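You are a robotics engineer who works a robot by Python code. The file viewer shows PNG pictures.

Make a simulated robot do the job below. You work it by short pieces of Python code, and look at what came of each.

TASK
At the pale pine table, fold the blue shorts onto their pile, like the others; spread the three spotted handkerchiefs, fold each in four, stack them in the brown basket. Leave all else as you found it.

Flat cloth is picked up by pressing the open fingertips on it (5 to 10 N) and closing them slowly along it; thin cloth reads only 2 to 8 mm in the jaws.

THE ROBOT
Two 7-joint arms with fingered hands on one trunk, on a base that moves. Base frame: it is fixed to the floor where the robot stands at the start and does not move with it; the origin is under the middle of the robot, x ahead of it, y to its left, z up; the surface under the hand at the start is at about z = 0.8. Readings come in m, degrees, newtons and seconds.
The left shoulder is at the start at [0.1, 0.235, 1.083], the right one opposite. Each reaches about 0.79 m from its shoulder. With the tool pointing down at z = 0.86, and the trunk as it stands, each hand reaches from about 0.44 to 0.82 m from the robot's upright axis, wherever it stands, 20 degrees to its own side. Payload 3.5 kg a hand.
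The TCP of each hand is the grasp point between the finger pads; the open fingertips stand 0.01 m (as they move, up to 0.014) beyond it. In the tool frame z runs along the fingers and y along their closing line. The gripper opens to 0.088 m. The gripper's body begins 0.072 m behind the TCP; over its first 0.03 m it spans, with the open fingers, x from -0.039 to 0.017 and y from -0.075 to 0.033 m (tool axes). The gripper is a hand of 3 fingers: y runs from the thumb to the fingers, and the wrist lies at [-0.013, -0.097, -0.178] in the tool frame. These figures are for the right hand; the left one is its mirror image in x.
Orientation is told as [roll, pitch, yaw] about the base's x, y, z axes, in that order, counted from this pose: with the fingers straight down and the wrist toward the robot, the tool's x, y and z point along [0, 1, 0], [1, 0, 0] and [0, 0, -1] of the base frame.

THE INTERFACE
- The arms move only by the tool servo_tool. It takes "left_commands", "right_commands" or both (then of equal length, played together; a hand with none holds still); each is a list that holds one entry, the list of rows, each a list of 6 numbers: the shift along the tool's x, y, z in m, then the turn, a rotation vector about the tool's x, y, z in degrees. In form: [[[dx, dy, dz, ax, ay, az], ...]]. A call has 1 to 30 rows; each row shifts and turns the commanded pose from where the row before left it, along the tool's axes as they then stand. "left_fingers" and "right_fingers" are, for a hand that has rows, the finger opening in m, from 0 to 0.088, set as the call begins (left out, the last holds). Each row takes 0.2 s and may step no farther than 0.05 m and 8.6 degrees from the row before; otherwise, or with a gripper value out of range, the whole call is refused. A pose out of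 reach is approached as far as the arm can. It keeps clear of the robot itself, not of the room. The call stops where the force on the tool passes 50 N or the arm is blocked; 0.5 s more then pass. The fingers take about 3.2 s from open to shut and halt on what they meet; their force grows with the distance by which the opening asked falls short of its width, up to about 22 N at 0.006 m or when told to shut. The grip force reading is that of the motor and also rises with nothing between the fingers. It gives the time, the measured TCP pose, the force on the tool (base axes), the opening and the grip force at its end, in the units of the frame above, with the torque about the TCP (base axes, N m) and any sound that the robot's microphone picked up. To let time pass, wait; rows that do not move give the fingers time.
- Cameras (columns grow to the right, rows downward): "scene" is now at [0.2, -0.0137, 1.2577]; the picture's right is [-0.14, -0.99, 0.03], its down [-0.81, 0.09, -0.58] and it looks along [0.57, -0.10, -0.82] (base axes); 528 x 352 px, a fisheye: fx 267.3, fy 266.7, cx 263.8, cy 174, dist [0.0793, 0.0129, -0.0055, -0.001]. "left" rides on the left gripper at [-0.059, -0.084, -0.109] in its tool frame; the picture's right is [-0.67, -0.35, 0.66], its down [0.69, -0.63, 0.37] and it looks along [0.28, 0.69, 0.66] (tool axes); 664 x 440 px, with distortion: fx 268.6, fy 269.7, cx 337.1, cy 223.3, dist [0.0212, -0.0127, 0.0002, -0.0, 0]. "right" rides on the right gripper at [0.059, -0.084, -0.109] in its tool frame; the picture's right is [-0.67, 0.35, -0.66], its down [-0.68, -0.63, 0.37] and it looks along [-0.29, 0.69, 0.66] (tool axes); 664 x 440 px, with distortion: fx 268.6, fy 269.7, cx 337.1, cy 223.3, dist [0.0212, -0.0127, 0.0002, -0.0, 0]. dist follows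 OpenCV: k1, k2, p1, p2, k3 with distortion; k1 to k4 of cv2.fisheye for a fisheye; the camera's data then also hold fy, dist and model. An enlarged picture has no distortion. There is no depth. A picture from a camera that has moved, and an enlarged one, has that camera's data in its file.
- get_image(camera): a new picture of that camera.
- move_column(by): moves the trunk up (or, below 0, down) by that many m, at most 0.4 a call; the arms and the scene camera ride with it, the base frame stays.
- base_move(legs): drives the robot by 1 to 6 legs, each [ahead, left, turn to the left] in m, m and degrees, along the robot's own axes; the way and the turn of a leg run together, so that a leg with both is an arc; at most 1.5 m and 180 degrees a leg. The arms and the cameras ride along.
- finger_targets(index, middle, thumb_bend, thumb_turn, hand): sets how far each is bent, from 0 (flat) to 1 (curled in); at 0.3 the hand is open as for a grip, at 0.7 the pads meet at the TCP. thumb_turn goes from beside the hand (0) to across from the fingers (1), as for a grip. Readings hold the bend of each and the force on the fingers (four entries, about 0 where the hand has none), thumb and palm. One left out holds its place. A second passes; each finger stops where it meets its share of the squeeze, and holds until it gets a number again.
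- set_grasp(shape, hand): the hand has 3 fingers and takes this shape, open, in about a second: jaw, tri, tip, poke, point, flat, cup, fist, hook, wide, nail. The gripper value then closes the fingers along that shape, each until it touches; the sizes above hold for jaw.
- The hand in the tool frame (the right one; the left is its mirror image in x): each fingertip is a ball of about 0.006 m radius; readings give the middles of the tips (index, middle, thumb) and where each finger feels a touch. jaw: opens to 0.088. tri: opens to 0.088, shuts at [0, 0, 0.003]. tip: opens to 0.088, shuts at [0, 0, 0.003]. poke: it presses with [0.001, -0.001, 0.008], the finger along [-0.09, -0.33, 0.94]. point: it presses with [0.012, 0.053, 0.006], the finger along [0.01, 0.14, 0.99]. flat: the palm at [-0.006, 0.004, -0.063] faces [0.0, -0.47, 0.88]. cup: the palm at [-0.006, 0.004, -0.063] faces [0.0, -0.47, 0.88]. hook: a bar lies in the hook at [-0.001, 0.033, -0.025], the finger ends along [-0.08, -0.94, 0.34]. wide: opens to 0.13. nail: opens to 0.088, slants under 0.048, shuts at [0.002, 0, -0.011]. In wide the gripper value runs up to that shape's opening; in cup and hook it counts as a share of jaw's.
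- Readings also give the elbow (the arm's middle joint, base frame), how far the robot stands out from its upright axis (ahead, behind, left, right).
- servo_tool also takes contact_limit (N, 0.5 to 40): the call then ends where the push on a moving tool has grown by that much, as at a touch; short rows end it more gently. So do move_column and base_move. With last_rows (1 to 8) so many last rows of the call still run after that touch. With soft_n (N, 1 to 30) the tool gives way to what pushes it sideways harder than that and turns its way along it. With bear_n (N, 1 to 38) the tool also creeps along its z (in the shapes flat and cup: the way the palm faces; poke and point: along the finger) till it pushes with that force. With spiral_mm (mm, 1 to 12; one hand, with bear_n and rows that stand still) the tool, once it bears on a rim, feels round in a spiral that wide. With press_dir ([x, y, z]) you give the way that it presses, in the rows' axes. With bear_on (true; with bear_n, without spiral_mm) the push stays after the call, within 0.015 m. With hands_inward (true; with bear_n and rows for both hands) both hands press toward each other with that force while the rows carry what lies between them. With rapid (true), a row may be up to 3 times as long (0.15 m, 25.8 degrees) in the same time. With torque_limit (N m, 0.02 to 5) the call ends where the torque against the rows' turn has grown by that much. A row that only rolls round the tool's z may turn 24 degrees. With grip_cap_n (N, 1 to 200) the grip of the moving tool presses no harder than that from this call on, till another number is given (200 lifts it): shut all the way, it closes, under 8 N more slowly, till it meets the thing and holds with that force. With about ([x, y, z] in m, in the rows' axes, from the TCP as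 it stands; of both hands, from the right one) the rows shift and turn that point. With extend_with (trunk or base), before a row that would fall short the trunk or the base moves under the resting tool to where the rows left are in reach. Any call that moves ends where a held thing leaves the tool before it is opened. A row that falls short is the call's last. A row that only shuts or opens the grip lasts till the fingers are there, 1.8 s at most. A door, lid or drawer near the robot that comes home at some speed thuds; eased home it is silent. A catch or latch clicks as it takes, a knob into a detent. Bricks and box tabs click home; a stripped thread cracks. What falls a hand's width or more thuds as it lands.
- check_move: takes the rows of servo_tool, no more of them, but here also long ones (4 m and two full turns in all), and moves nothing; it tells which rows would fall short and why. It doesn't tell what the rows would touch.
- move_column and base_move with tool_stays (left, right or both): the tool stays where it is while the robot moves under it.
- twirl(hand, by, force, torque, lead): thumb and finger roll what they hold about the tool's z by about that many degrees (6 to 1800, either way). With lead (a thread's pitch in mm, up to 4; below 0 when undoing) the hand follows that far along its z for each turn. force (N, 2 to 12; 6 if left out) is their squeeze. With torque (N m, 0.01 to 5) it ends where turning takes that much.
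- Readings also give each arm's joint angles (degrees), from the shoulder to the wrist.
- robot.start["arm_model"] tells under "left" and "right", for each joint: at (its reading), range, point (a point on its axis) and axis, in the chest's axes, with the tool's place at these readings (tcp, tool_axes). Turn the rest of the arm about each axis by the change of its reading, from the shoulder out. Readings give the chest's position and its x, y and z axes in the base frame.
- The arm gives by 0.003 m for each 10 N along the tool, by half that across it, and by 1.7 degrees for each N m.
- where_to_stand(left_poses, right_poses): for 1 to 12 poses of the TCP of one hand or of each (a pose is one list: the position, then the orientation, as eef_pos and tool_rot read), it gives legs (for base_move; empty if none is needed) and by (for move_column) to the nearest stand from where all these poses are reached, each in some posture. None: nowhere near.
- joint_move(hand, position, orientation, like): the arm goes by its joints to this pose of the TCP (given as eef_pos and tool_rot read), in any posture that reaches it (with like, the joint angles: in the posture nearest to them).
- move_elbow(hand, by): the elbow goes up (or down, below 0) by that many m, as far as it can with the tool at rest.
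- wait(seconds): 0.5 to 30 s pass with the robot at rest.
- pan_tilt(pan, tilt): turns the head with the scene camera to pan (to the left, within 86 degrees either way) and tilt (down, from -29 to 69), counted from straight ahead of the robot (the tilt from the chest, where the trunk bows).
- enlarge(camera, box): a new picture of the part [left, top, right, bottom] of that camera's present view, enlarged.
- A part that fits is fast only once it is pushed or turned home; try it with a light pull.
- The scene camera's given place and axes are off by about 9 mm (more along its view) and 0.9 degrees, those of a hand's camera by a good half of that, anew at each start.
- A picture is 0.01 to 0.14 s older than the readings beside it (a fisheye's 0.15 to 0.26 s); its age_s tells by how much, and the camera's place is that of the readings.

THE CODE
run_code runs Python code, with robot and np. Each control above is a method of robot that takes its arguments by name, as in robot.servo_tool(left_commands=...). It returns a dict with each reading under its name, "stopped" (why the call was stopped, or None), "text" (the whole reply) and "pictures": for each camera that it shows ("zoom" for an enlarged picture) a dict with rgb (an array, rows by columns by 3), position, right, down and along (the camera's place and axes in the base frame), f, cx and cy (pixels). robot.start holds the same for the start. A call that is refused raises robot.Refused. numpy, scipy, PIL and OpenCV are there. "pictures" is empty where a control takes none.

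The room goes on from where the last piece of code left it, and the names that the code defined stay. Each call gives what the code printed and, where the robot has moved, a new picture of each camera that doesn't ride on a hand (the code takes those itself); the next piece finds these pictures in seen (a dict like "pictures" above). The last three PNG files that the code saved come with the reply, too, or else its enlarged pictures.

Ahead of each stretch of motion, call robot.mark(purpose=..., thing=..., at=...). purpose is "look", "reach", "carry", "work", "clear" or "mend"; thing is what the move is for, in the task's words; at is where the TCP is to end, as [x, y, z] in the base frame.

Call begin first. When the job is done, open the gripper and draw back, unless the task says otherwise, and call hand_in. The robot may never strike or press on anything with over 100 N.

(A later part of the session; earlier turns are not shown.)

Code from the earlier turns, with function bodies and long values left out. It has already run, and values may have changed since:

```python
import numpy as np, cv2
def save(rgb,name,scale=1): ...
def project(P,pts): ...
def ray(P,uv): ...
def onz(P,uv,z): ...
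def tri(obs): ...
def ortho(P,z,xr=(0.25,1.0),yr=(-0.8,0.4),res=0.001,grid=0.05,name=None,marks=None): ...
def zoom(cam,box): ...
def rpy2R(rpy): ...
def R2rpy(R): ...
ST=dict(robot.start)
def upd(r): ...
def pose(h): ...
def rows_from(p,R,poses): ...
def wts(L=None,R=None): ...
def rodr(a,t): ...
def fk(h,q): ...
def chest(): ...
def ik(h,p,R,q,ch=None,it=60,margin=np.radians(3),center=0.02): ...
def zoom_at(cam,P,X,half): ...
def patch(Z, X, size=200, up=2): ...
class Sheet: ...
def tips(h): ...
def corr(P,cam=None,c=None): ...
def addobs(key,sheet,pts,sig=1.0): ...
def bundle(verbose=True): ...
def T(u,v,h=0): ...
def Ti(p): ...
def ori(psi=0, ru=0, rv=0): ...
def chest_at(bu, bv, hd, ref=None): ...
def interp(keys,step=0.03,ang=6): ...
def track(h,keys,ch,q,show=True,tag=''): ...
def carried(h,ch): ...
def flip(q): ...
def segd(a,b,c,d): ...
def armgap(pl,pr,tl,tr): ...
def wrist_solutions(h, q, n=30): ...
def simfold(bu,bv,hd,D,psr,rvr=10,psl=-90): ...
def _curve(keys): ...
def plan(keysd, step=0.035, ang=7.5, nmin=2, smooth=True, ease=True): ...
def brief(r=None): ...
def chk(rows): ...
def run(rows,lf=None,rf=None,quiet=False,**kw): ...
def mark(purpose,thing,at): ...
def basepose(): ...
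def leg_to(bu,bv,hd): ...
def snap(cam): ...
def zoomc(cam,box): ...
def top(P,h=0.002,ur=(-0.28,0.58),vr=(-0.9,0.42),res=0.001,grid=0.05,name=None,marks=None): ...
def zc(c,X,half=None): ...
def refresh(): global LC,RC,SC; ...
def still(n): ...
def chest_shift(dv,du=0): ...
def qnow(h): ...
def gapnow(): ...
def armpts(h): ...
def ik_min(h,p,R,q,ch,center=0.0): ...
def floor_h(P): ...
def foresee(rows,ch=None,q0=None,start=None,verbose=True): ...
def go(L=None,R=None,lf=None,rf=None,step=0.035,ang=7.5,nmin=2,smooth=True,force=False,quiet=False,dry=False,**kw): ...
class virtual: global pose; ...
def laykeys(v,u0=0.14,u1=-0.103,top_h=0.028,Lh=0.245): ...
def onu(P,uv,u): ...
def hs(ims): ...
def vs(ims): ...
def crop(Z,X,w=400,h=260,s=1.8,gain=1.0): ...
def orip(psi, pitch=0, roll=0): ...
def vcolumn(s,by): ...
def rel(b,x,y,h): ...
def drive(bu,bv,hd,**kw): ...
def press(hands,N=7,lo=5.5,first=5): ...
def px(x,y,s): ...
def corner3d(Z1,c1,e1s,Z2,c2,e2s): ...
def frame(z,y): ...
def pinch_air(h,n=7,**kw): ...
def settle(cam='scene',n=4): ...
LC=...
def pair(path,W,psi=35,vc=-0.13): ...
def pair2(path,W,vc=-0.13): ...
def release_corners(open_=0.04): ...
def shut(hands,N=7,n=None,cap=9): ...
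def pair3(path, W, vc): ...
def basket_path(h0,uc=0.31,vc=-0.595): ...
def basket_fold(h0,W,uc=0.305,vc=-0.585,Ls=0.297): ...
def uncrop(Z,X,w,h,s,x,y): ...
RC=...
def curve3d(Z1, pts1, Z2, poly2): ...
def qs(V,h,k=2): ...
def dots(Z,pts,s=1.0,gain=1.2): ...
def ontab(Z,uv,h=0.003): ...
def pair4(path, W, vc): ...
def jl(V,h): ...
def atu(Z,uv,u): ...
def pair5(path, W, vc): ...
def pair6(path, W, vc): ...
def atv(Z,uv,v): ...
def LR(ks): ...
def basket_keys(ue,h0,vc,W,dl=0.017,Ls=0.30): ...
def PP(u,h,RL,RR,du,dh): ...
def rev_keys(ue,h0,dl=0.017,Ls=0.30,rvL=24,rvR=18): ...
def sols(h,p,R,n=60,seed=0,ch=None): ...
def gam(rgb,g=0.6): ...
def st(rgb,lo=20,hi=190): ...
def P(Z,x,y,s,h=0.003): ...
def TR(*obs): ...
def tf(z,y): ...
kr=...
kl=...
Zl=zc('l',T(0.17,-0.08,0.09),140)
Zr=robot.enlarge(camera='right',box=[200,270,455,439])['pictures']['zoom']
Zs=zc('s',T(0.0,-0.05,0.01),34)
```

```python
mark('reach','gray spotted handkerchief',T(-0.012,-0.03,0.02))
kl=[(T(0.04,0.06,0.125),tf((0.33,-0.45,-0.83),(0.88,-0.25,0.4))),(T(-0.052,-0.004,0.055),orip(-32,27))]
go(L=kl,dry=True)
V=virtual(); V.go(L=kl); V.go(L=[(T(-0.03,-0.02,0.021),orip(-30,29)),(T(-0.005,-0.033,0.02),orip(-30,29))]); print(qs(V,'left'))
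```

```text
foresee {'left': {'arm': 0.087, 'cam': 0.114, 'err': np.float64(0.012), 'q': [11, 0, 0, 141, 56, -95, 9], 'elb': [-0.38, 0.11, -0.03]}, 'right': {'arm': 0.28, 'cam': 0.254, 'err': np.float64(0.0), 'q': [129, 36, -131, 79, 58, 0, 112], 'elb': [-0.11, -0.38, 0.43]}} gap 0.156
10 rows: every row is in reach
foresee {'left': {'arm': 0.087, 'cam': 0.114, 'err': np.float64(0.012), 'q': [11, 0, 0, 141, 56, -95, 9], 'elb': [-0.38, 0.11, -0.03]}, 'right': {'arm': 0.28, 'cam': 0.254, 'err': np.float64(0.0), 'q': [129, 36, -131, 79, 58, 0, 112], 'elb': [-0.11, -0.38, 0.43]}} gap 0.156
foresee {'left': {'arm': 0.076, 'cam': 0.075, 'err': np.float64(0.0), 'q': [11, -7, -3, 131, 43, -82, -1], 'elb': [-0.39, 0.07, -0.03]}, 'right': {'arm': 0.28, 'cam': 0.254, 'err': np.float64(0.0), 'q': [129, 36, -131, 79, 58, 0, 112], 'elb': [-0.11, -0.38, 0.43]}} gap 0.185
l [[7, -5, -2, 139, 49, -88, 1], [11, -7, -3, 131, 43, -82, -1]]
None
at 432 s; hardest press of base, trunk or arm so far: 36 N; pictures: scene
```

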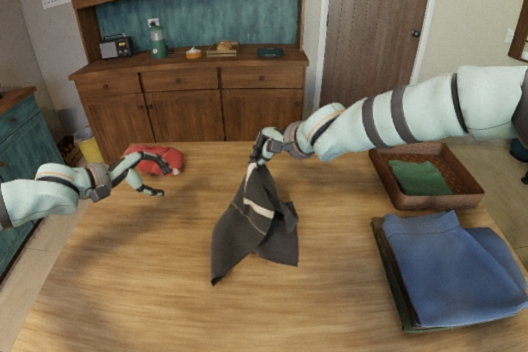

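```python
for hd,pt in [(-32,27),(-40,25),(-48,25),(-40,20),(-55,25)]:
    d=np.array([np.cos(np.radians(hd)),np.sin(np.radians(hd))])
    p0=np.array([-0.008,-0.032])
    kl=[(T(0.04,0.06,0.125),tf((0.33,-0.45,-0.83),(0.88,-0.3,0.4))),(T(*(p0-0.045*d),0.055),orip(hd,pt))]
    V=virtual(); print(hd,pt); V.go(L=kl); V.go(L=[(T(*(p0-0.025*d),0.021),orip(hd,pt+2)),(T(*p0,0.02),orip(hd,pt+2))])
```

```text
-32 27
foresee {'left': {'arm': 0.1, 'cam': 0.114, 'err': np.float64(0.008), 'q': [12, -2, 0, 141, 54, -97, 9], 'elb': [-0.38, 0.1, -0.03]}, 'right': {'arm': 0.28, 'cam': 0.254, 'err': np.float64(0.0), 'q': [129, 36, -131, 79, 58, 0, 112], 'elb': [-0.11, -0.38, 0.43]}} gap 0.156
foresee {'left': {'arm': 0.076, 'cam': 0.075, 'err': np.float64(0.0), 'q': [11, -5, -3, 131, 46, -82, -1], 'elb': [-0.39, 0.08, -0.03]}, 'right': {'arm': 0.28, 'cam': 0.254, 'err': np.float64(0.0), 'q': [129, 36, -131, 79, 58, 0, 112], 'elb': [-0.11, -0.38, 0.43]}} gap 0.187
-40 25
foresee {'left': {'arm': 0.175, 'cam': 0.118, 'err': np.float64(0.0), 'q': [46, 76, -52, 141, 29, -46, 72], 'elb': [-0.26, 0.38, 0.21]}, 'right': {'arm': 0.28, 'cam': 0.254, 'err': np.float64(0.0), 'q': [129, 36, -131, 79, 58, 0, 112], 'elb': [-0.11, -0.38, 0.43]}} gap 0.157
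foresee {'left': {'arm': 0.135, 'cam': 0.079, 'err': np.float64(0.0), 'q': [46, 64, -55, 131, 23, -45, 69], 'elb': [-0.24, 0.35, 0.16]}, 'right': {'arm': 0.28, 'cam': 0.254, 'err': np.float64(0.0), 'q': [129, 36, -131, 79, 58, 0, 112], 'elb': [-0.11, -0.38, 0.43]}} gap 0.185
-48 25
foresee {'left': {'arm': 0.175, 'cam': 0.118, 'err': np.float64(0.0), 'q': [59, 83, -67, 137, 24, -29, 71], 'elb': [-0.25, 0.38, 0.26]}, 'right': {'arm': 0.28, 'cam': 0.254, 'err': np.float64(0.0), 'q': [129, 36, -131, 79, 58, 0, 112], 'elb': [-0.11, -0.38, 0.43]}} gap 0.157
foresee {'left': {'arm': 0.135, 'cam': 0.079, 'err': np.float64(0.0), 'q': [57, 71, -67, 128, 19, -30, 70], 'elb': [-0.22, 0.35, 0.21]}, 'right': {'arm': 0.28, 'cam': 0.254, 'err': np.float64(0.0), 'q': [129, 36, -131, 79, 58, 0, 112], 'elb': [-0.11, -0.38, 0.43]}} gap 0.185
-40 20
foresee {'left': {'arm': 0.189, 'cam': 0.129, 'err': np.float64(0.0), 'q': [61, 79, -66, 141, 33, -48, 78], 'elb': [-0.24, 0.37, 0.25]}, 'right': {'arm': 0.28, 'cam': 0.254, 'err': np.float64(0.0), 'q': [129, 36, -131, 79, 58, 0, 112], 'elb': [-0.11, -0.38, 0.43]}} gap 0.157
foresee {'left': {'arm': 0.149, 'cam': 0.09, 'err': np.float64(0.0), 'q': [60, 68, -67, 131, 27, -47, 77], 'elb': [-0.21, 0.34, 0.21]}, 'right': {'arm': 0.28, 'cam': 0.254, 'err': np.float64(0.0), 'q': [129, 36, -131, 79, 58, 0, 112], 'elb': [-0.11, -0.38, 0.43]}} gap 0.178
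-55 25
foresee {'left': {'arm': 0.175, 'cam': 0.118, 'err': np.float64(0.0), 'q': [68, 85, -76, 133, 27, -15, 60], 'elb': [-0.25, 0.38, 0.28]}, 'right': {'arm': 0.28, 'cam': 0.254, 'err': np.float64(0.0), 'q': [129, 36, -131, 79, 58, 0, 112], 'elb': [-0.11, -0.38, 0.43]}} gap 0.157
foresee {'left': {'arm': 0.135, 'cam': 0.079, 'err': np.float64(0.0), 'q': [62, 73, -73, 124, 22, -18, 61], 'elb': [-0.22, 0.35, 0.23]}, 'right': {'arm': 0.28, 'cam': 0.254, 'err': np.float64(0.0), 'q': [129, 36, -131, 79, 58, 0, 112], 'elb': [-0.11, -0.38, 0.43]}} gap 0.185
at 432 s; hardest press of base, trunk or arm so far: 36 N; pictures: none, as the robot has not moved
```

```python
hd,pt=-42,25
d=np.array([np.cos(np.radians(hd)),np.sin(np.radians(hd))]); p0=np.array([-0.008,-0.032])
kl=[(T(0.04,0.06,0.125),tf((0.33,-0.45,-0.83),(0.85,-0.35,0.4))),(T(*(p0-0.05*d),0.055),orip(hd,pt))]
go(L=kl,lf=0.024,quiet=True)
refresh()
Zs=zc('s',T(0.0,-0.035,0.012),22)
Zl=zc('l',T(-0.005,-0.035,0.012),70)
save(st(Zs['rgb'],5,170),'zs.png',1.8); save(st(Zl['rgb'],10,220),'zl.png',1.5); save(LC['rgb'],'lc.png',1.5)
brief()
```

```text
l uvh [-0.0441  0.0005  0.055 ] rpy [ -0.1 -25.1 -42. ] F [1.6, 1.7, 0.6] open 0.0237 grip 0.1 ff [0.0, 0.0, 0.1, 0.1, 0.1, 0.1] q [ 54  81 -62 142  22 -40  79]
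r uvh [ 0.1877 -0.1081  0.1504] rpy [ 26.8 -12.2  15.9] F [-0.4, 0.5, -0.9] open 0.0 grip 9.1 ff [0.1, 0.1, 0.0, 0.1, 0.0, 0.0] q [ 130   36 -130   80   58   -1  112]
t 434.7 base [0.0863, -0.1344, -6.9] chest [0.1318, -0.1407, 1.0784]
at 435 s; hardest press of base, trunk or arm so far: 36 N; pictures: scene, zs.png, zl.png, lc.png
```

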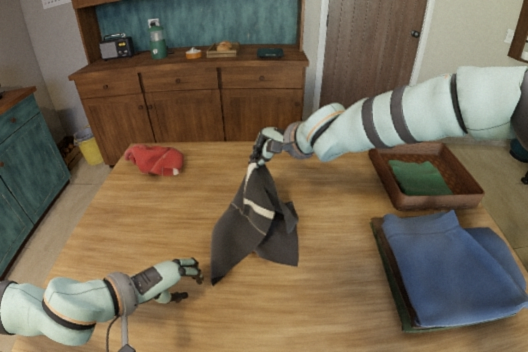

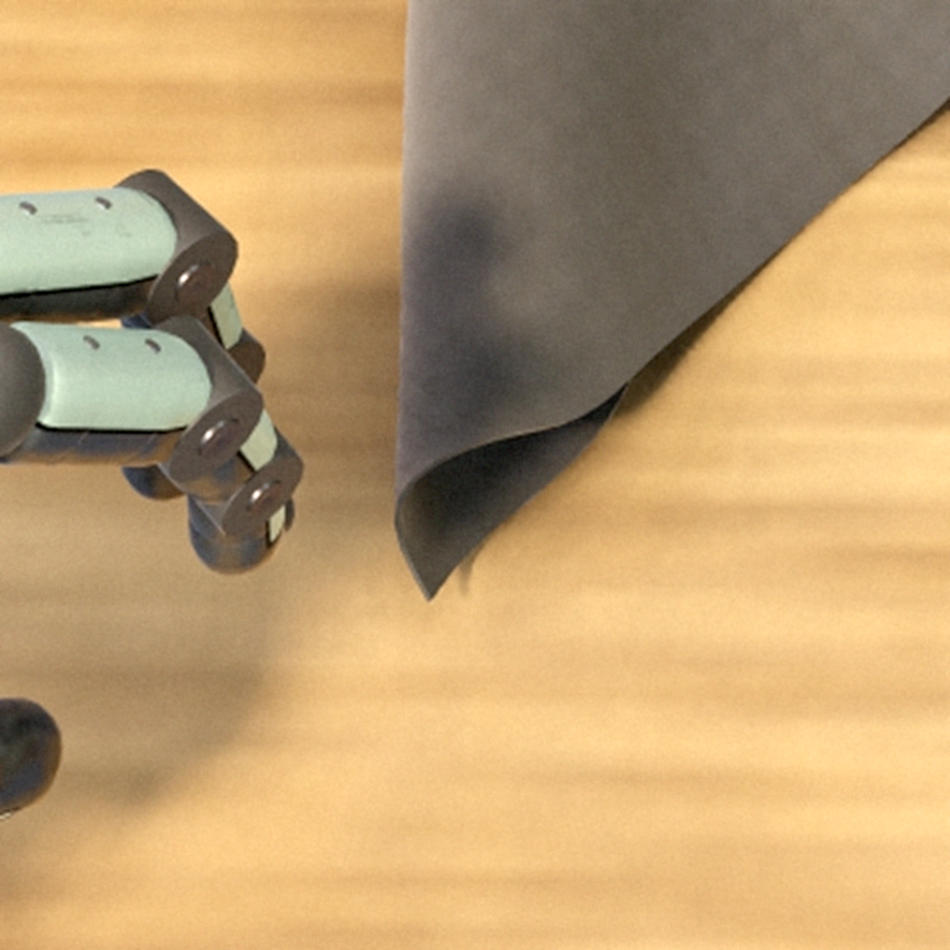

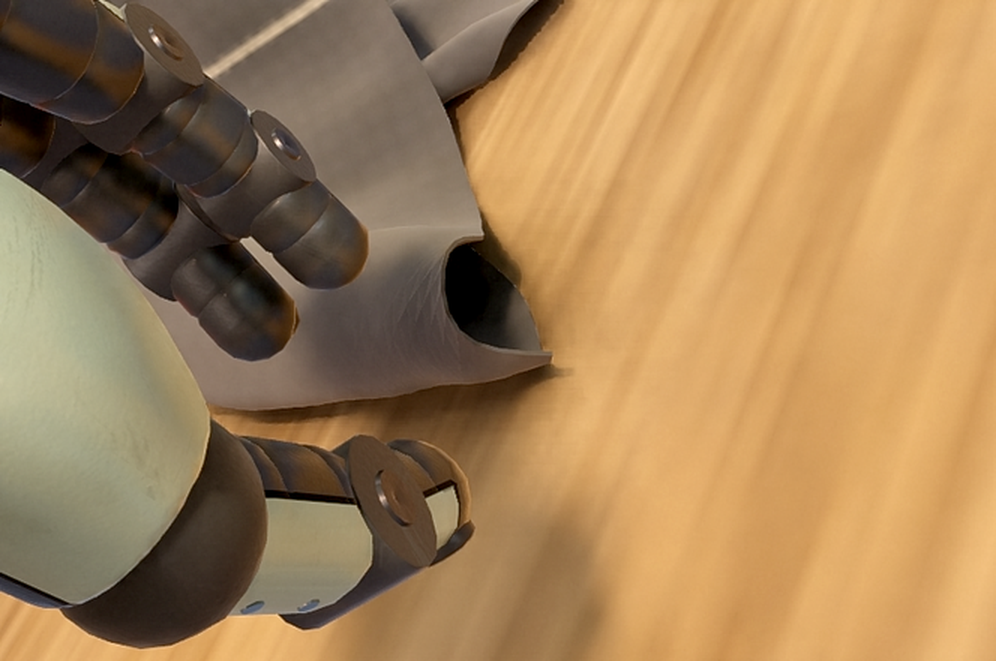

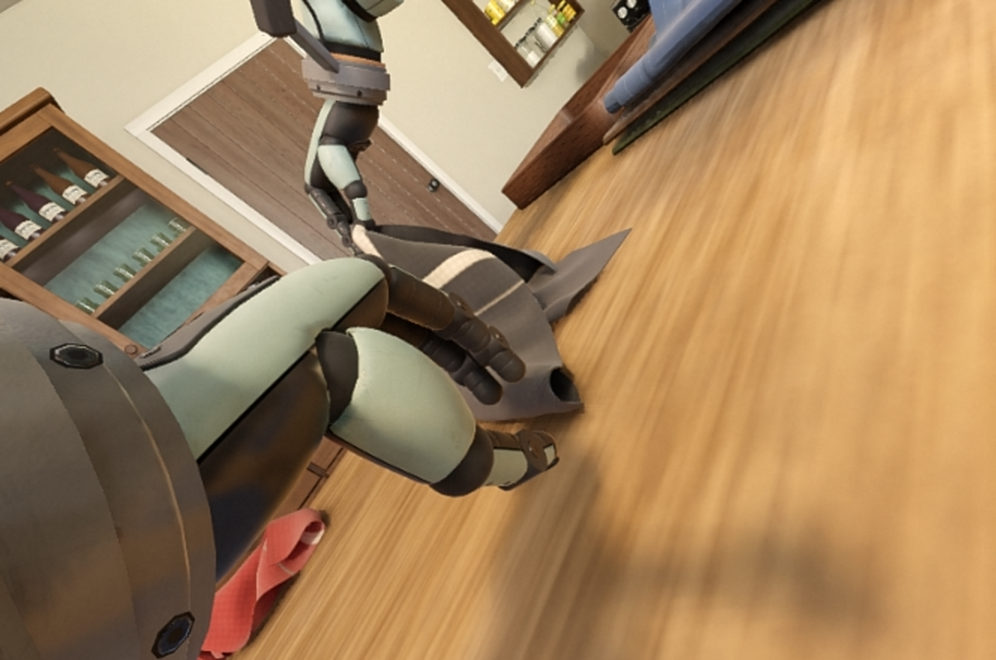

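```python
print('tip',TR((Zs,px(430,600,1.8)),(Zl,px(551,356,1.5))))
poly=[px(x,y,1.8) for x,y in [(430,600),(410,565),(396,525),(398,498),(415,477),(450,458),(500,441),(560,426),(605,403),(640,370),(700,318),(800,230)]]
pts=[px(x,y,1.5) for x,y in [(551,356),(520,352),(480,344),(455,325),(444,295),(445,265),(457,242),(482,236),(475,200),(462,150)]]
for o in curve3d(Zl,pts,Zs,poly): print(o)
poly=[px(x,y,1.8) for x,y in [(430,600),(460,560),(500,520),(550,480),(600,430),(628,385)]]
pts=[px(x,y,1.5) for x,y in [(540,345),(532,318),(518,290),(495,268),(470,248)]]
print()
for o in curve3d(Zl,pts,Zs,poly): print(o)
for x,y in [(460,560),(550,480),(600,430)]: print(P(Zs,x,y,1.8,0.002))
```

```text
tip (array([-0.0198, -0.0309,  0.011 ]), [[-0.0, -0.0], [0.0, -0.0]])
(array([-0.02  , -0.0308,  0.0111]), 0.5)
(array([ 0.0185, -0.0444, -0.0089]), 0.2)
(array([ 0.0029, -0.0342,  0.0094]), 0.6)
(array([-0.006 , -0.0305,  0.0208]), 0.3)
(array([-0.0093, -0.0321,  0.027 ]), 0.2)
(array([-0.0227, -0.0303,  0.0367]), 0.2)
(array([-0.0273, -0.0323,  0.0391]), 0.1)
(array([-0.0303, -0.0342,  0.0376]), 0.2)
(array([ 0.0411, -0.0751,  0.0027]), 0.5)
(array([-0.0388, -0.0381,  0.0513]), 0.5)

(array([-0.015 , -0.0333,  0.0104]), 0.1)
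(array([-0.0198, -0.0339,  0.0171]), 0.3)
(array([ 0.0041, -0.0475,  0.0066]), 0.1)
(array([ 0.0143, -0.0529,  0.0068]), 1.9)
(array([ 0.0128, -0.0521,  0.0143]), 13.7)
[-0.0095 -0.0322  0.002 ]
[ 0.0024 -0.0432  0.002 ]
[ 0.01   -0.0494  0.002 ]
at 435 s; hardest press of base, trunk or arm so far: 36 N; pictures: none, as the robot has not moved
```

```python
Rg=orip(-56,19)
pg=T(-0.005,-0.0365,0.0168)
kl=[(pg-0.022*Rg[:,2]+T(0,0,0)-T(0.003,-0.002,0),Rg),(pg,Rg)]
go(L=kl,lf=0.034,step=0.015,quiet=True)
refresh()
Zs=zc('s',T(0.0,-0.035,0.012),22)
Zl=zc('l',T(-0.005,-0.035,0.012),80)
save(st(Zs['rgb'],5,170),'zs.png',1.5); save(st(Zl['rgb'],10,220),'zl.png',1.5)
brief(); print([ (np.round(Ti(t),4)).tolist() for t in tips('left')])
```

```text
l uvh [-0.0054 -0.0358  0.0187] rpy [ -0.1 -18.9 -55.8] F [0.0, 3.1, 5.7] open 0.033 grip 0.0 ff [0.0, 0.1, 0.0, 0.0, 4.9, 0.0] q [ 74  72 -80 124  41 -24  51]
r uvh [ 0.1869 -0.1081  0.1511] rpy [ 26.8 -12.3  15.8] F [-0.3, -0.2, -1.1] open 0.0 grip 8.9 ff [0.0, 0.0, 0.0, 0.1, 0.0, 0.0] q [ 129   36 -130   80   58   -1  112]
t 436.7 base [0.0863, -0.1344, -6.9] chest [0.131, -0.1405, 1.0786]
[[0.0033, -0.0579, 0.0225], [0.0155, -0.0486, 0.0227], [-0.0177, -0.0184, 0.0092]]
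at 437 s; hardest press of base, trunk or arm so far: 36 N; pictures: scene, zs.png, zl.png
```

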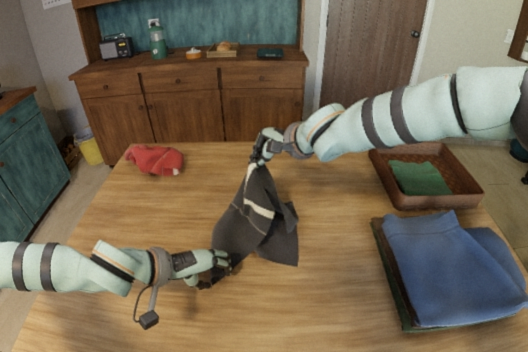

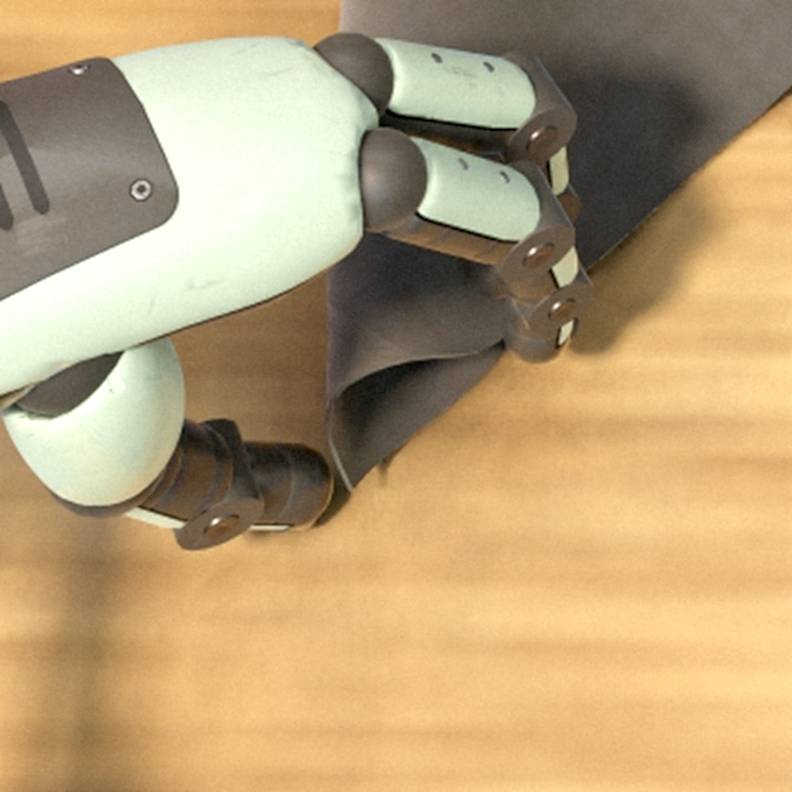

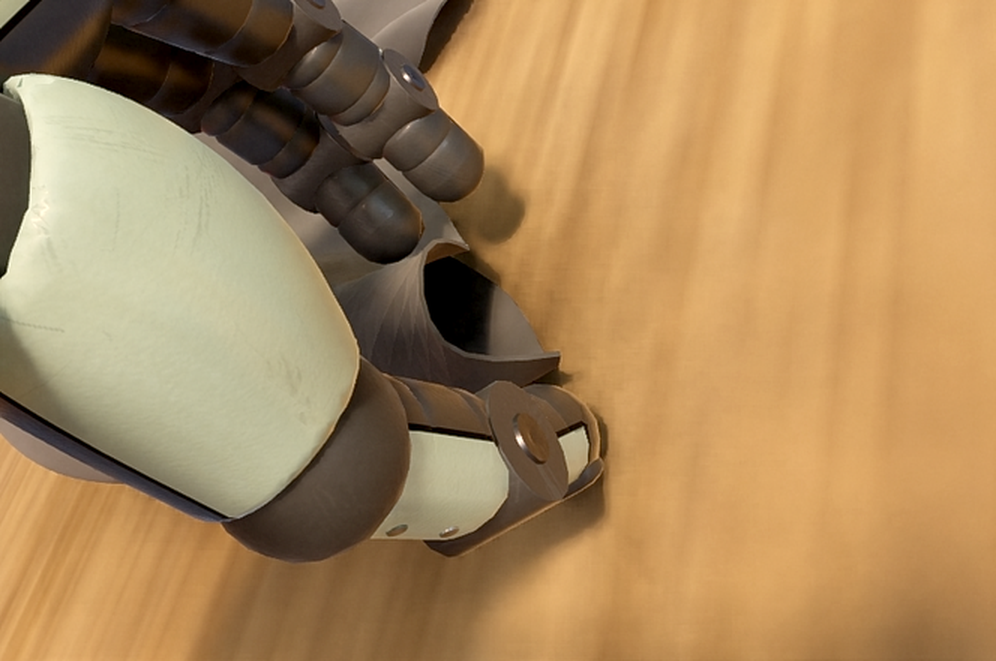

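```python
go(L=[(T(-0.0005,-0.0345,0.0183),Rg),(T(0.0,-0.0345,0.0165),Rg),(T(0.0,-0.0345,0.0148),Rg)],lf=0.0,nmin=2,quiet=True,grip_cap_n=9)
pinch_air('left',4,grip_cap_n=9)
refresh()
Zs=zc('s',T(0.0,-0.035,0.012),22)
Zl=zc('l',T(-0.0,-0.035,0.012),70)
save(st(Zs['rgb'],5,170),'zs.png',1.5); save(st(Zl['rgb'],10,220),'zl.png',1.5)
brief()
```

```text
left grip 9.1 gap 0.0052 dist [0.0082 0.0127] [[-0.0064, 0.0023, 0.0029], [0.011, 0.001, 0.0051], [-0.0007, -0.0036, 0.003]] None
l uvh [ 0.0008 -0.035   0.0138] rpy [  0.3 -19.1 -56. ] F [1.5, 1.8, 4.1] open 0.0 grip 9.1 ff [0.0, 0.0, 0.1, 0.1, 0.0, 0.0] q [ 74  71 -81 123  41 -23  50]
r uvh [ 0.1876 -0.1082  0.1503] rpy [ 26.8 -12.2  15.9] F [-0.2, 0.2, -1.3] open 0.0 grip 9.1 ff [0.0, 0.0, 0.1, 0.0, 0.0, 0.0] q [ 130   36 -130   80   58   -1  112]
t 439.4 base [0.0863, -0.1344, -6.9] chest [0.1319, -0.1409, 1.0784]
at 440 s; hardest press of base, trunk or arm so far: 36 N; pictures: scene, zs.png, zl.png
```

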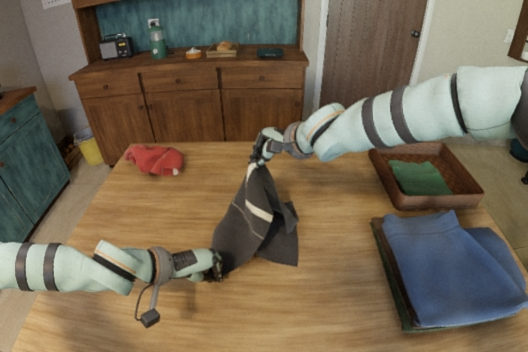

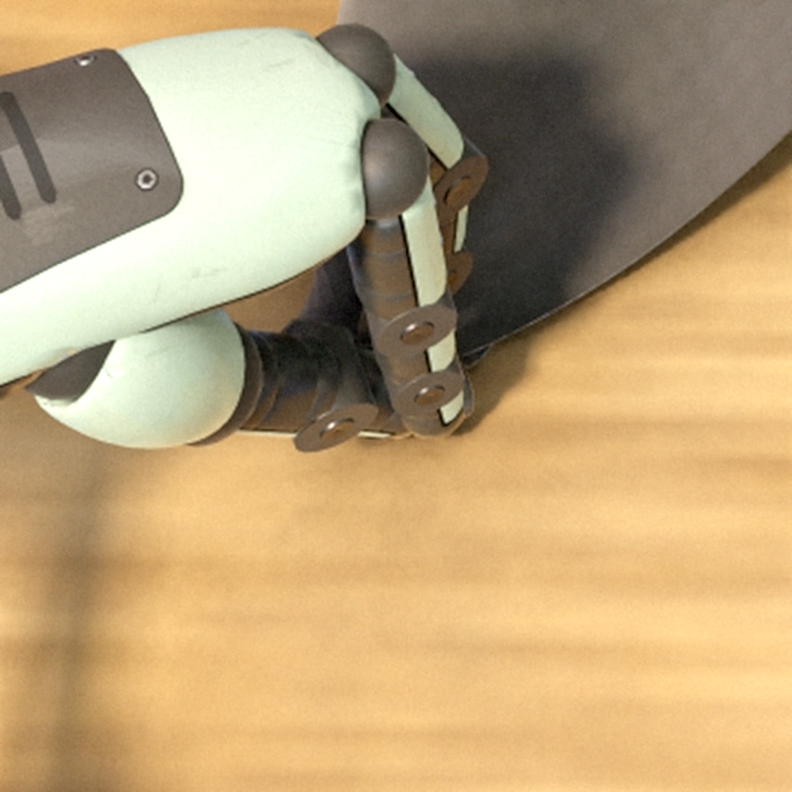

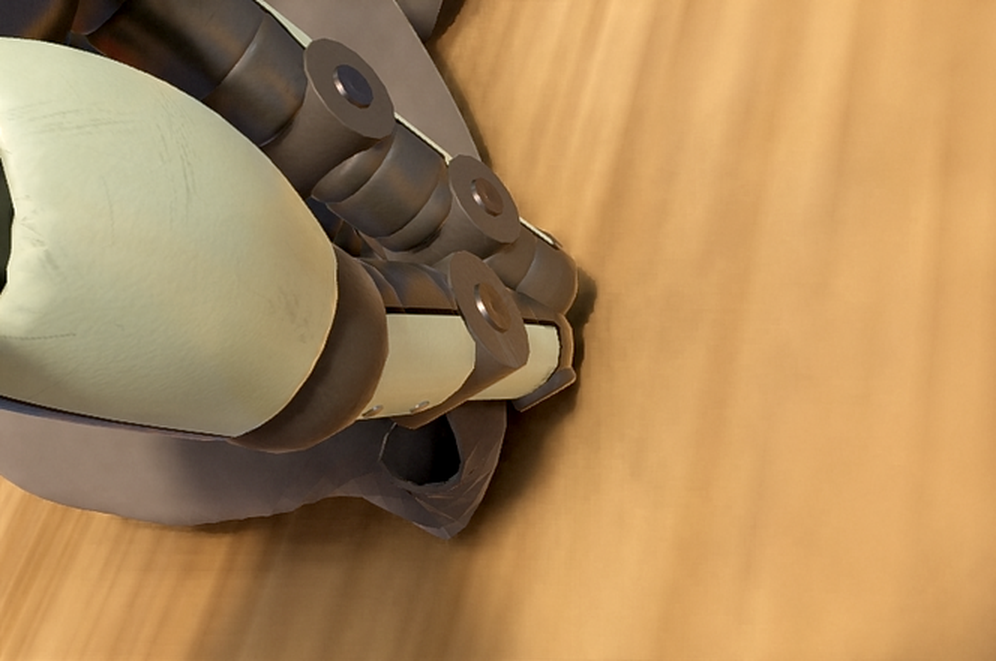

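```python
mark('work','gray spotted handkerchief',T(0.0,-0.01,0.05))
go(L=[(T(0.002,-0.02,0.045),orip(-50,19))],step=0.015,quiet=True)
refresh()
Zs=zc('s',T(0.02,-0.035,0.03),34)
Zl=zc('l',T(0.005,-0.025,0.035),100)
save(st(Zs['rgb'],5,170),'zs.png',1.5); save(st(Zl['rgb'],10,220),'zl.png',1.5)
brief(); print(np.round(np.array(ST['left_fingertips']),4))
```

```text
l uvh [ 0.0023 -0.0198  0.0443] rpy [  0.  -19.1 -50.3] F [0.3, 1.8, 1.0] open 0.0 grip 9.0 ff [0.0, 0.0, 0.0, 0.0, 0.0, 0.0] q [ 73  76 -76 128  43 -30  58]
r uvh [ 0.1877 -0.1082  0.1505] rpy [ 26.8 -12.3  15.8] F [-0.1, 0.5, -0.7] open 0.0 grip 9.0 ff [0.1, 0.0, 0.0, 0.0, 0.1, 0.1] q [ 130   36 -130   80   58   -1  112]
t 441.5 base [0.0863, -0.1344, -6.9] chest [0.132, -0.1408, 1.0784]
[[-0.0046  0.0001  0.0033]
 [ 0.011   0.001   0.0051]
 [-0.0007 -0.0036  0.003 ]]
at 442 s; hardest press of base, trunk or arm so far: 36 N; pictures: scene, zs.png, zl.png
```

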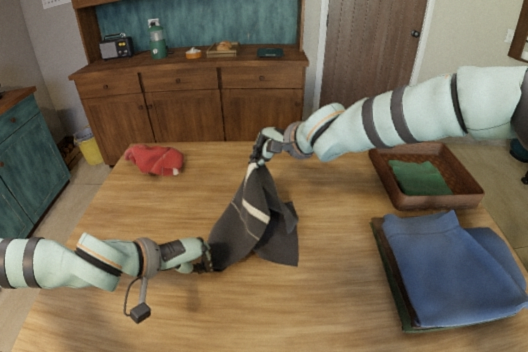

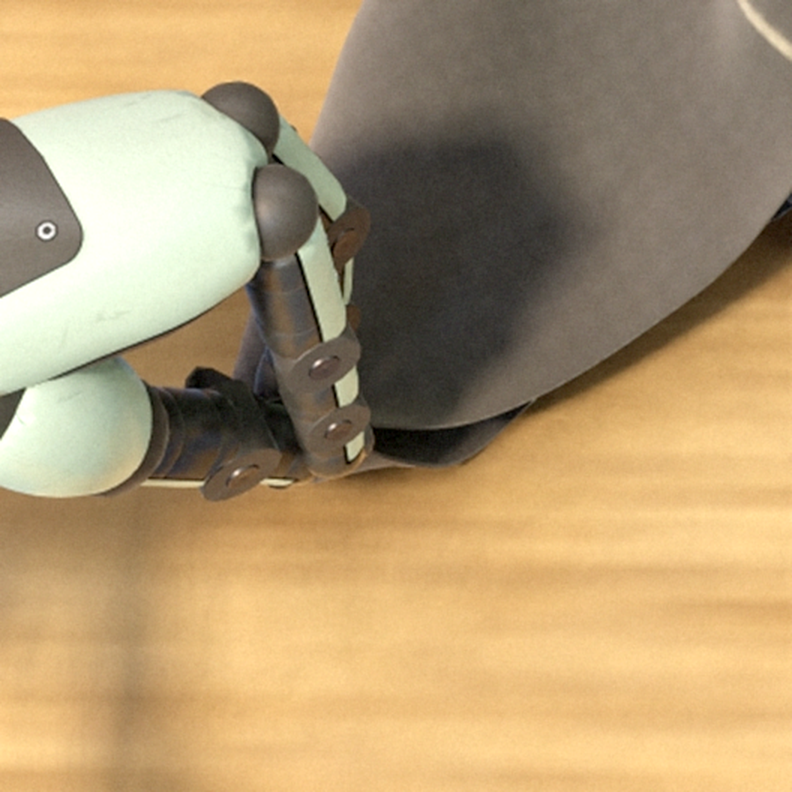

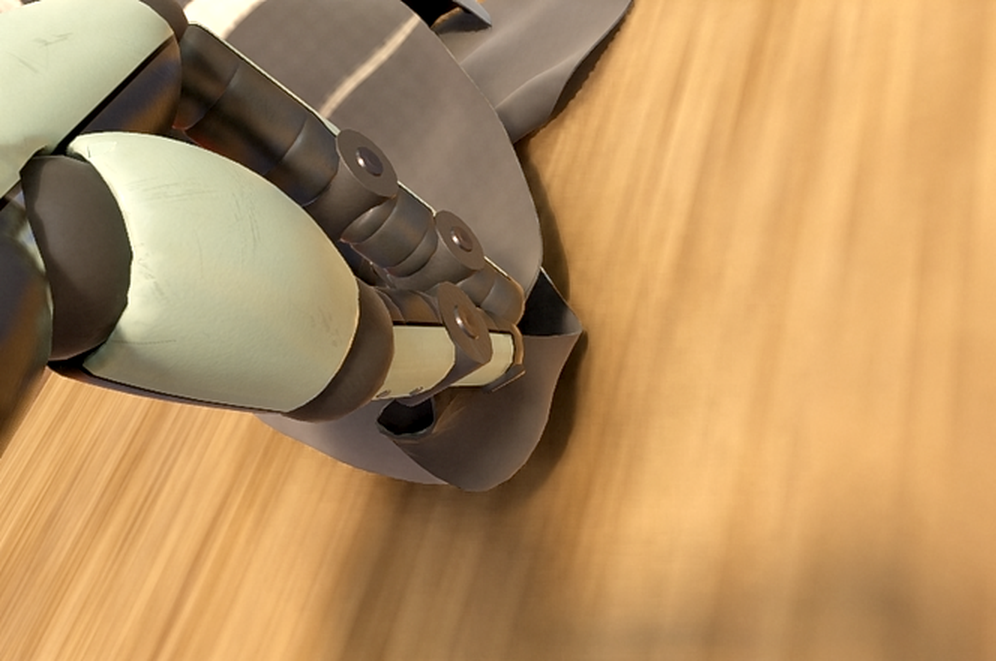

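```python
mark('work','gray spotted handkerchief',T(0.24,-0.065,0.06))
kr=[(T(0.222,-0.08,0.115),tf((0.2,0.4,-0.9),(0.9,0.28,0.32))),(T(0.243,-0.065,0.06),tf((0.27,0.32,-0.9),(0.88,0.32,0.38)))]
go(R=kr,dry=True)
V=virtual(); V.go(R=kr); V.go(R=[(T(0.215,-0.10,0.115),orip(28,18)),(T(0.10,-0.19,0.10),orip(40,8))]); print(qs(V,'right'))
```

```text
foresee {'left': {'arm': 0.181, 'cam': 0.12, 'err': np.float64(0.0), 'q': [74, 75, -77, 127, 43, -29, 57], 'elb': [-0.2, 0.35, 0.27]}, 'right': {'arm': 0.182, 'cam': 0.139, 'err': np.float64(0.0), 'q': [109, 22, -116, 57, 42, -15, 108], 'elb': [-0.08, -0.33, 0.31]}} gap 0.099
4 rows: every row is in reach
foresee {'left': {'arm': 0.181, 'cam': 0.12, 'err': np.float64(0.0), 'q': [74, 75, -77, 127, 43, -29, 57], 'elb': [-0.2, 0.35, 0.27]}, 'right': {'arm': 0.182, 'cam': 0.139, 'err': np.float64(0.0), 'q': [109, 22, -116, 57, 42, -15, 108], 'elb': [-0.08, -0.33, 0.31]}} gap 0.099
foresee {'left': {'arm': 0.181, 'cam': 0.12, 'err': np.float64(0.0), 'q': [74, 75, -77, 127, 43, -29, 57], 'elb': [-0.2, 0.35, 0.27]}, 'right': {'arm': 0.19, 'cam': 0.145, 'err': np.float64(0.0), 'q': [134, 47, -134, 104, 44, -11, 95], 'elb': [-0.13, -0.44, 0.45]}} gap 0.099
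r [[111, 23, -117, 58, 44, -15, 108], [124, 25, -129, 68, 53, -14, 104], [129, 31, -132, 80, 52, -12, 101], [132, 39, -133, 92, 48, -10, 98], [134, 46, -134, 102, 45, -11, 95]]
None
at 442 s; hardest press of base, trunk or arm so far: 36 N; pictures: scene
```

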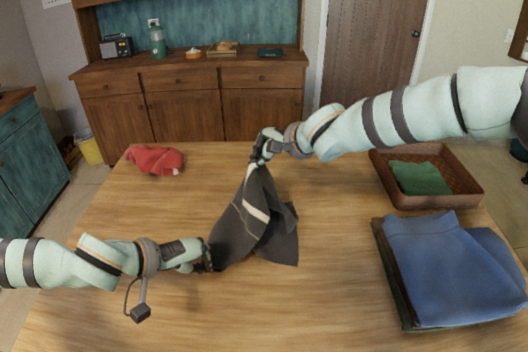

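```python
kl=[(T(0.004,0.015,0.052),orip(-48,19)),(T(0.006,0.045,0.055),orip(-46,19))]
go(L=kl,R=kr,step=0.025,quiet=True)
refresh()
Zs=zc('s',T(0.11,-0.09,0.02),70)
save(st(Zs['rgb'],5,170),'zs.png',1.7); save(RC['rgb'],'rc.png',1.5); save(LC['rgb'],'lc.png',1.5)
brief()
```

```text
l uvh [0.0059 0.0453 0.0546] rpy [ -0.1 -19.1 -45.6] F [2.0, 0.5, -0.2] open 0.0 grip 9.5 ff [0.1, 0.1, 0.0, 0.0, 0.0, 0.0] q [ 72  87 -77 128  45 -21  53]
r uvh [ 0.2424 -0.0645  0.0599] rpy [ 12.2 -22.1  20. ] F [0.0, 0.9, 1.1] open 0.0 grip 9.0 ff [0.0, 0.0, 0.1, 0.0, 0.1, 0.0] q [ 109   23 -113   59   42  -18  108]
t 443.8 base [0.0863, -0.1344, -6.9] chest [0.1321, -0.1405, 1.0784]
at 444 s; hardest press of base, trunk or arm so far: 36 N; pictures: scene, zs.png, rc.png, lc.png
```

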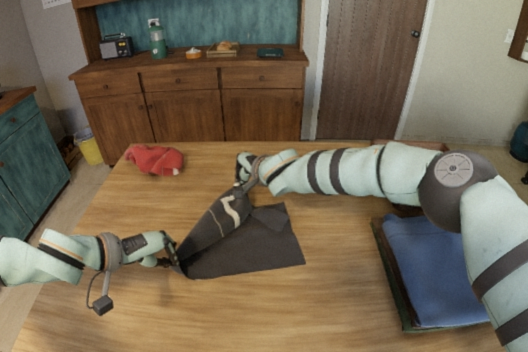

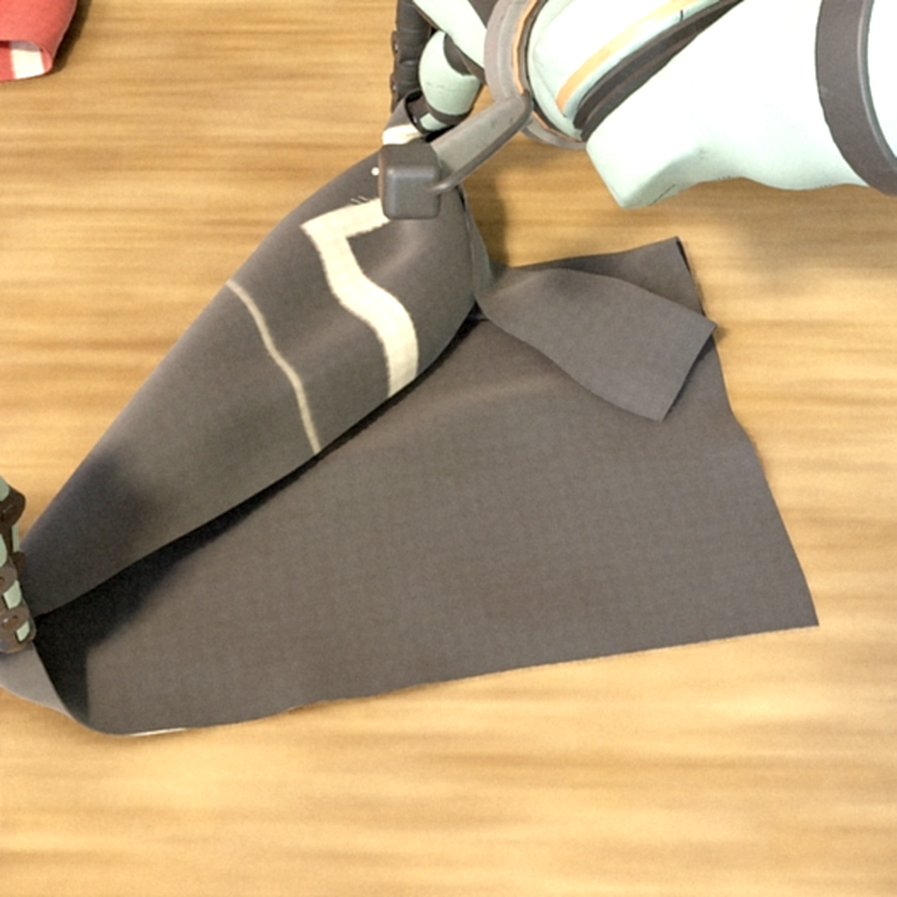

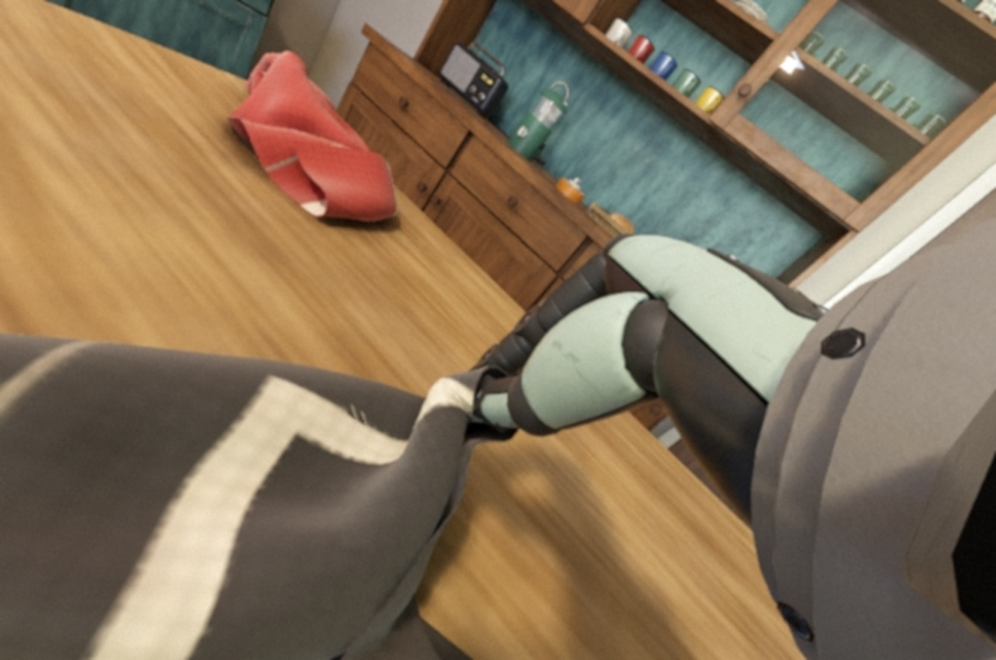

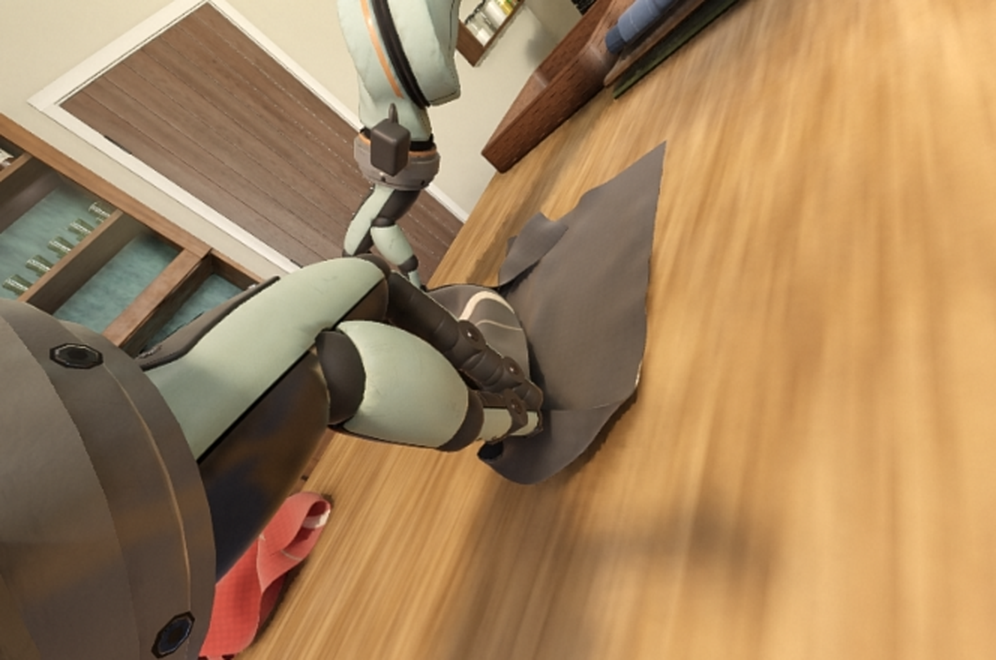

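```python
c1=P(Zs,818,626,1.7,0.002); ea=P(Zs,600,650,1.7,0.002); eb=P(Zs,765,480,1.7,0.002)
print(c1,ea,eb, np.degrees(np.arctan2(*(ea-c1)[[1,0]])), np.degrees(np.arctan2(*(eb-c1)[[1,0]])))
mark('clear','gray spotted handkerchief',T(0.22,-0.10,0.11))
p,R=pose('right')
go(R=[(p-0.004*R[:,2],R)],rf=0.03,nmin=5,quiet=True)
mark('reach','gray spotted handkerchief',T(c1[0]+0.03,c1[1]+0.03,0.014))
kr=[(T(0.236,-0.082,0.092),orip(24,21)),(T(0.17,-0.14,0.11),orip(34,12)),(T(c1[0]+0.036,c1[1]+0.028,0.055),orip(44,3))]
go(R=kr,rf=0.04,quiet=True)
refresh()
Zs=zc('s',T(0.11,-0.09,0.02),70)
save(st(Zs['rgb'],5,170),'zs.png',1.7); save(RC['rgb'],'rc.png',1.5)
brief()
```

```text
[ 0.0381 -0.2136  0.002 ] [ 0.0289 -0.1398  0.002 ] [ 0.0977 -0.2013  0.002 ] 97.10590501555016 11.660756259405975
l uvh [0.0061 0.0452 0.0548] rpy [ -0.1 -19.  -45.7] F [2.5, 2.0, 0.9] open 0.0 grip 9.4 ff [0.1, 0.0, 0.0, 0.0, 0.0, 0.0] q [ 73  87 -77 128  45 -21  53]
r uvh [ 0.0738 -0.1864  0.055 ] rpy [-0.1 -2.8 44.1] F [-0.2, 1.2, 1.4] open 0.0386 grip 0.0 ff [0.0, 0.1, 0.0, 0.1, 0.1, 0.0] q [ 130   46 -133  106   51  -13   85]
t 449.6 base [0.0863, -0.1344, -6.9] chest [0.1322, -0.1409, 1.0773]
at 450 s; hardest press of base, trunk or arm so far: 36 N; pictures: scene, zs.png, rc.png
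```

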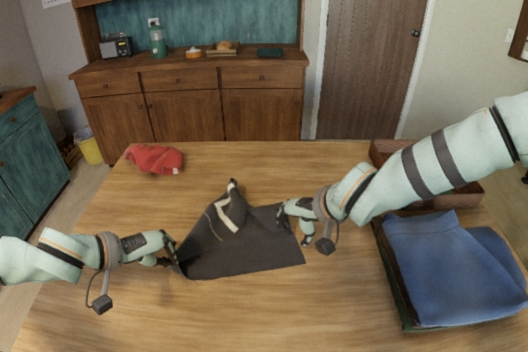

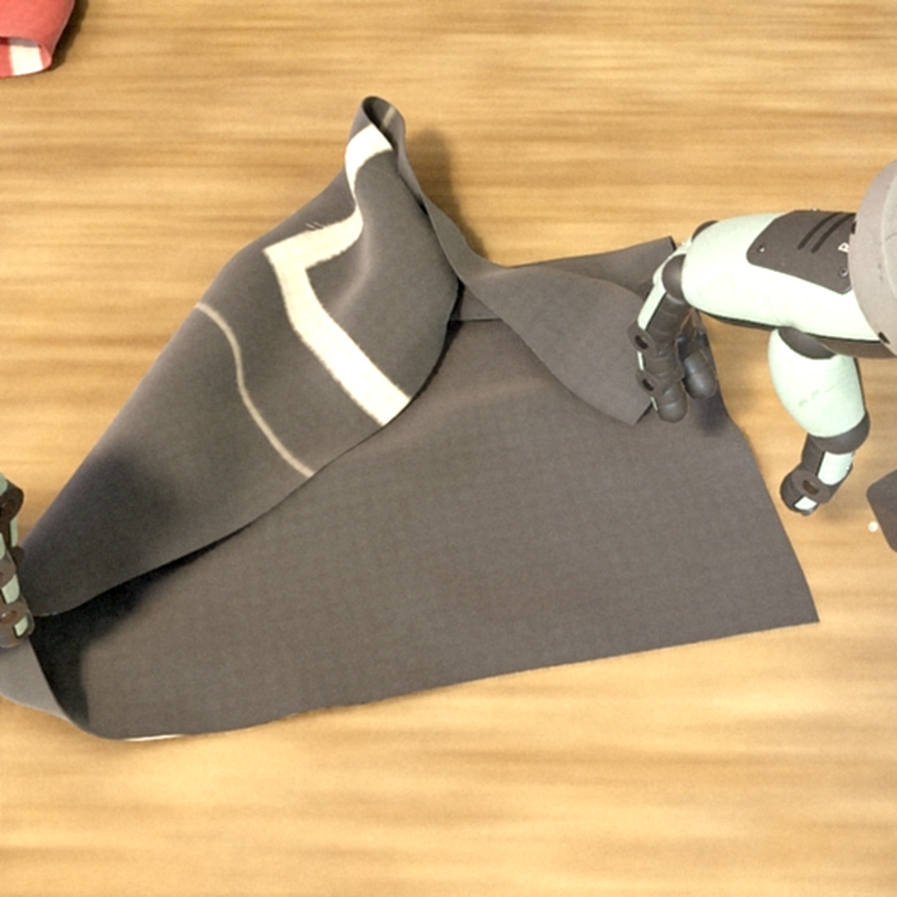

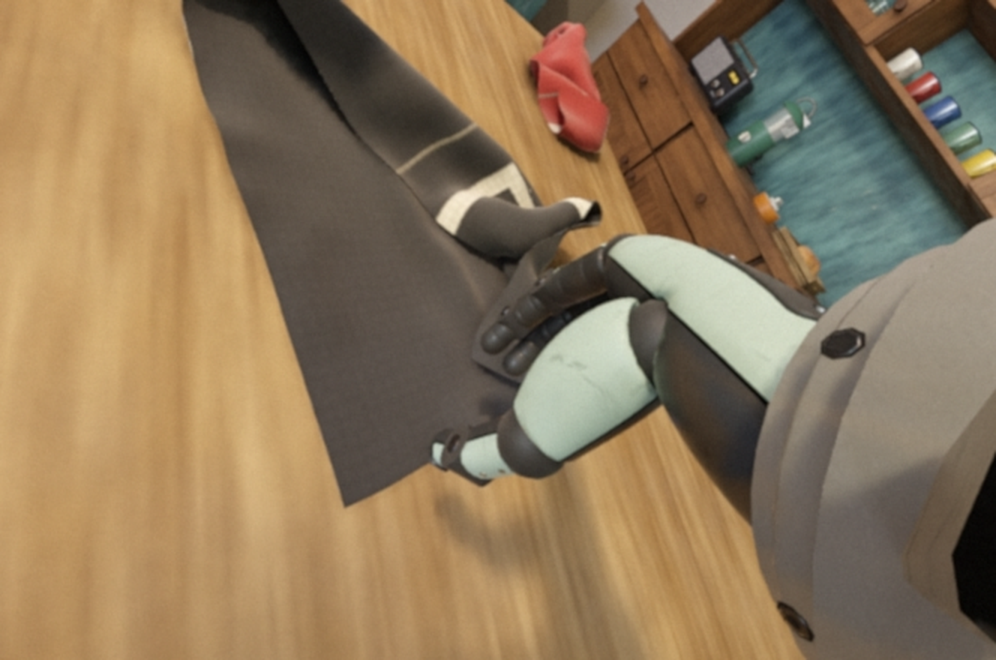

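```python
print(P(RC,345,506,1.5,0.002))
c=(c1[:2]+P(RC,345,506,1.5,0.002)[:2])/2
dg=np.array([np.cos(np.radians(53)),np.sin(np.radians(53))])
pt_=c+0.045*dg; print(pt_)
go(R=[(T(*pt_,0.0135),orip(50,1))],step=0.015,quiet=True)
press(['right'],7)
shut(['right'],7,cap=9)
refresh()
Zr=zc('r',T(*pt_,0.012),70); Zs=zc('s',T(*pt_,0.012),30)
save(st(Zs['rgb'],5,170),'zs.png',1.5); save(st(Zr['rgb']),'zr.png',1.5)
brief()
```

```text
[ 0.0385 -0.211   0.002 ]
[ 0.0654 -0.1764]
pressed [('right', 6.8, 0.0115)]
right grip 9.1 F [-1.0, -0.1, 6.0] tip gap 0.0039 [0.0076 0.0064] [[0.0029, 0.0014, 0.0035], [-0.0076, -0.0031, 0.0034], [-0.0015, -0.0048, 0.0028]] None
l uvh [0.0059 0.0452 0.0549] rpy [ -0.1 -19.1 -45.6] F [2.2, 2.2, 0.8] open 0.0 grip 9.2 ff [0.0, 0.0, 0.1, 0.0, 0.0, 0.0] q [ 73  87 -77 128  46 -21  53]
r uvh [ 0.0658 -0.1755  0.0118] rpy [ 0.1 -1.1 50.1] F [-1.0, -0.1, 6.0] open 0.0 grip 9.1 ff [0.1, 0.1, 0.0, 0.0, 0.0, 0.0] q [ 123   42 -131  102   48  -10   81]
t 456.6 base [0.0863, -0.1344, -6.9] chest [0.1315, -0.1407, 1.0773]
at 457 s; hardest press of base, trunk or arm so far: 36 N; pictures: scene, zs.png, zr.png
```

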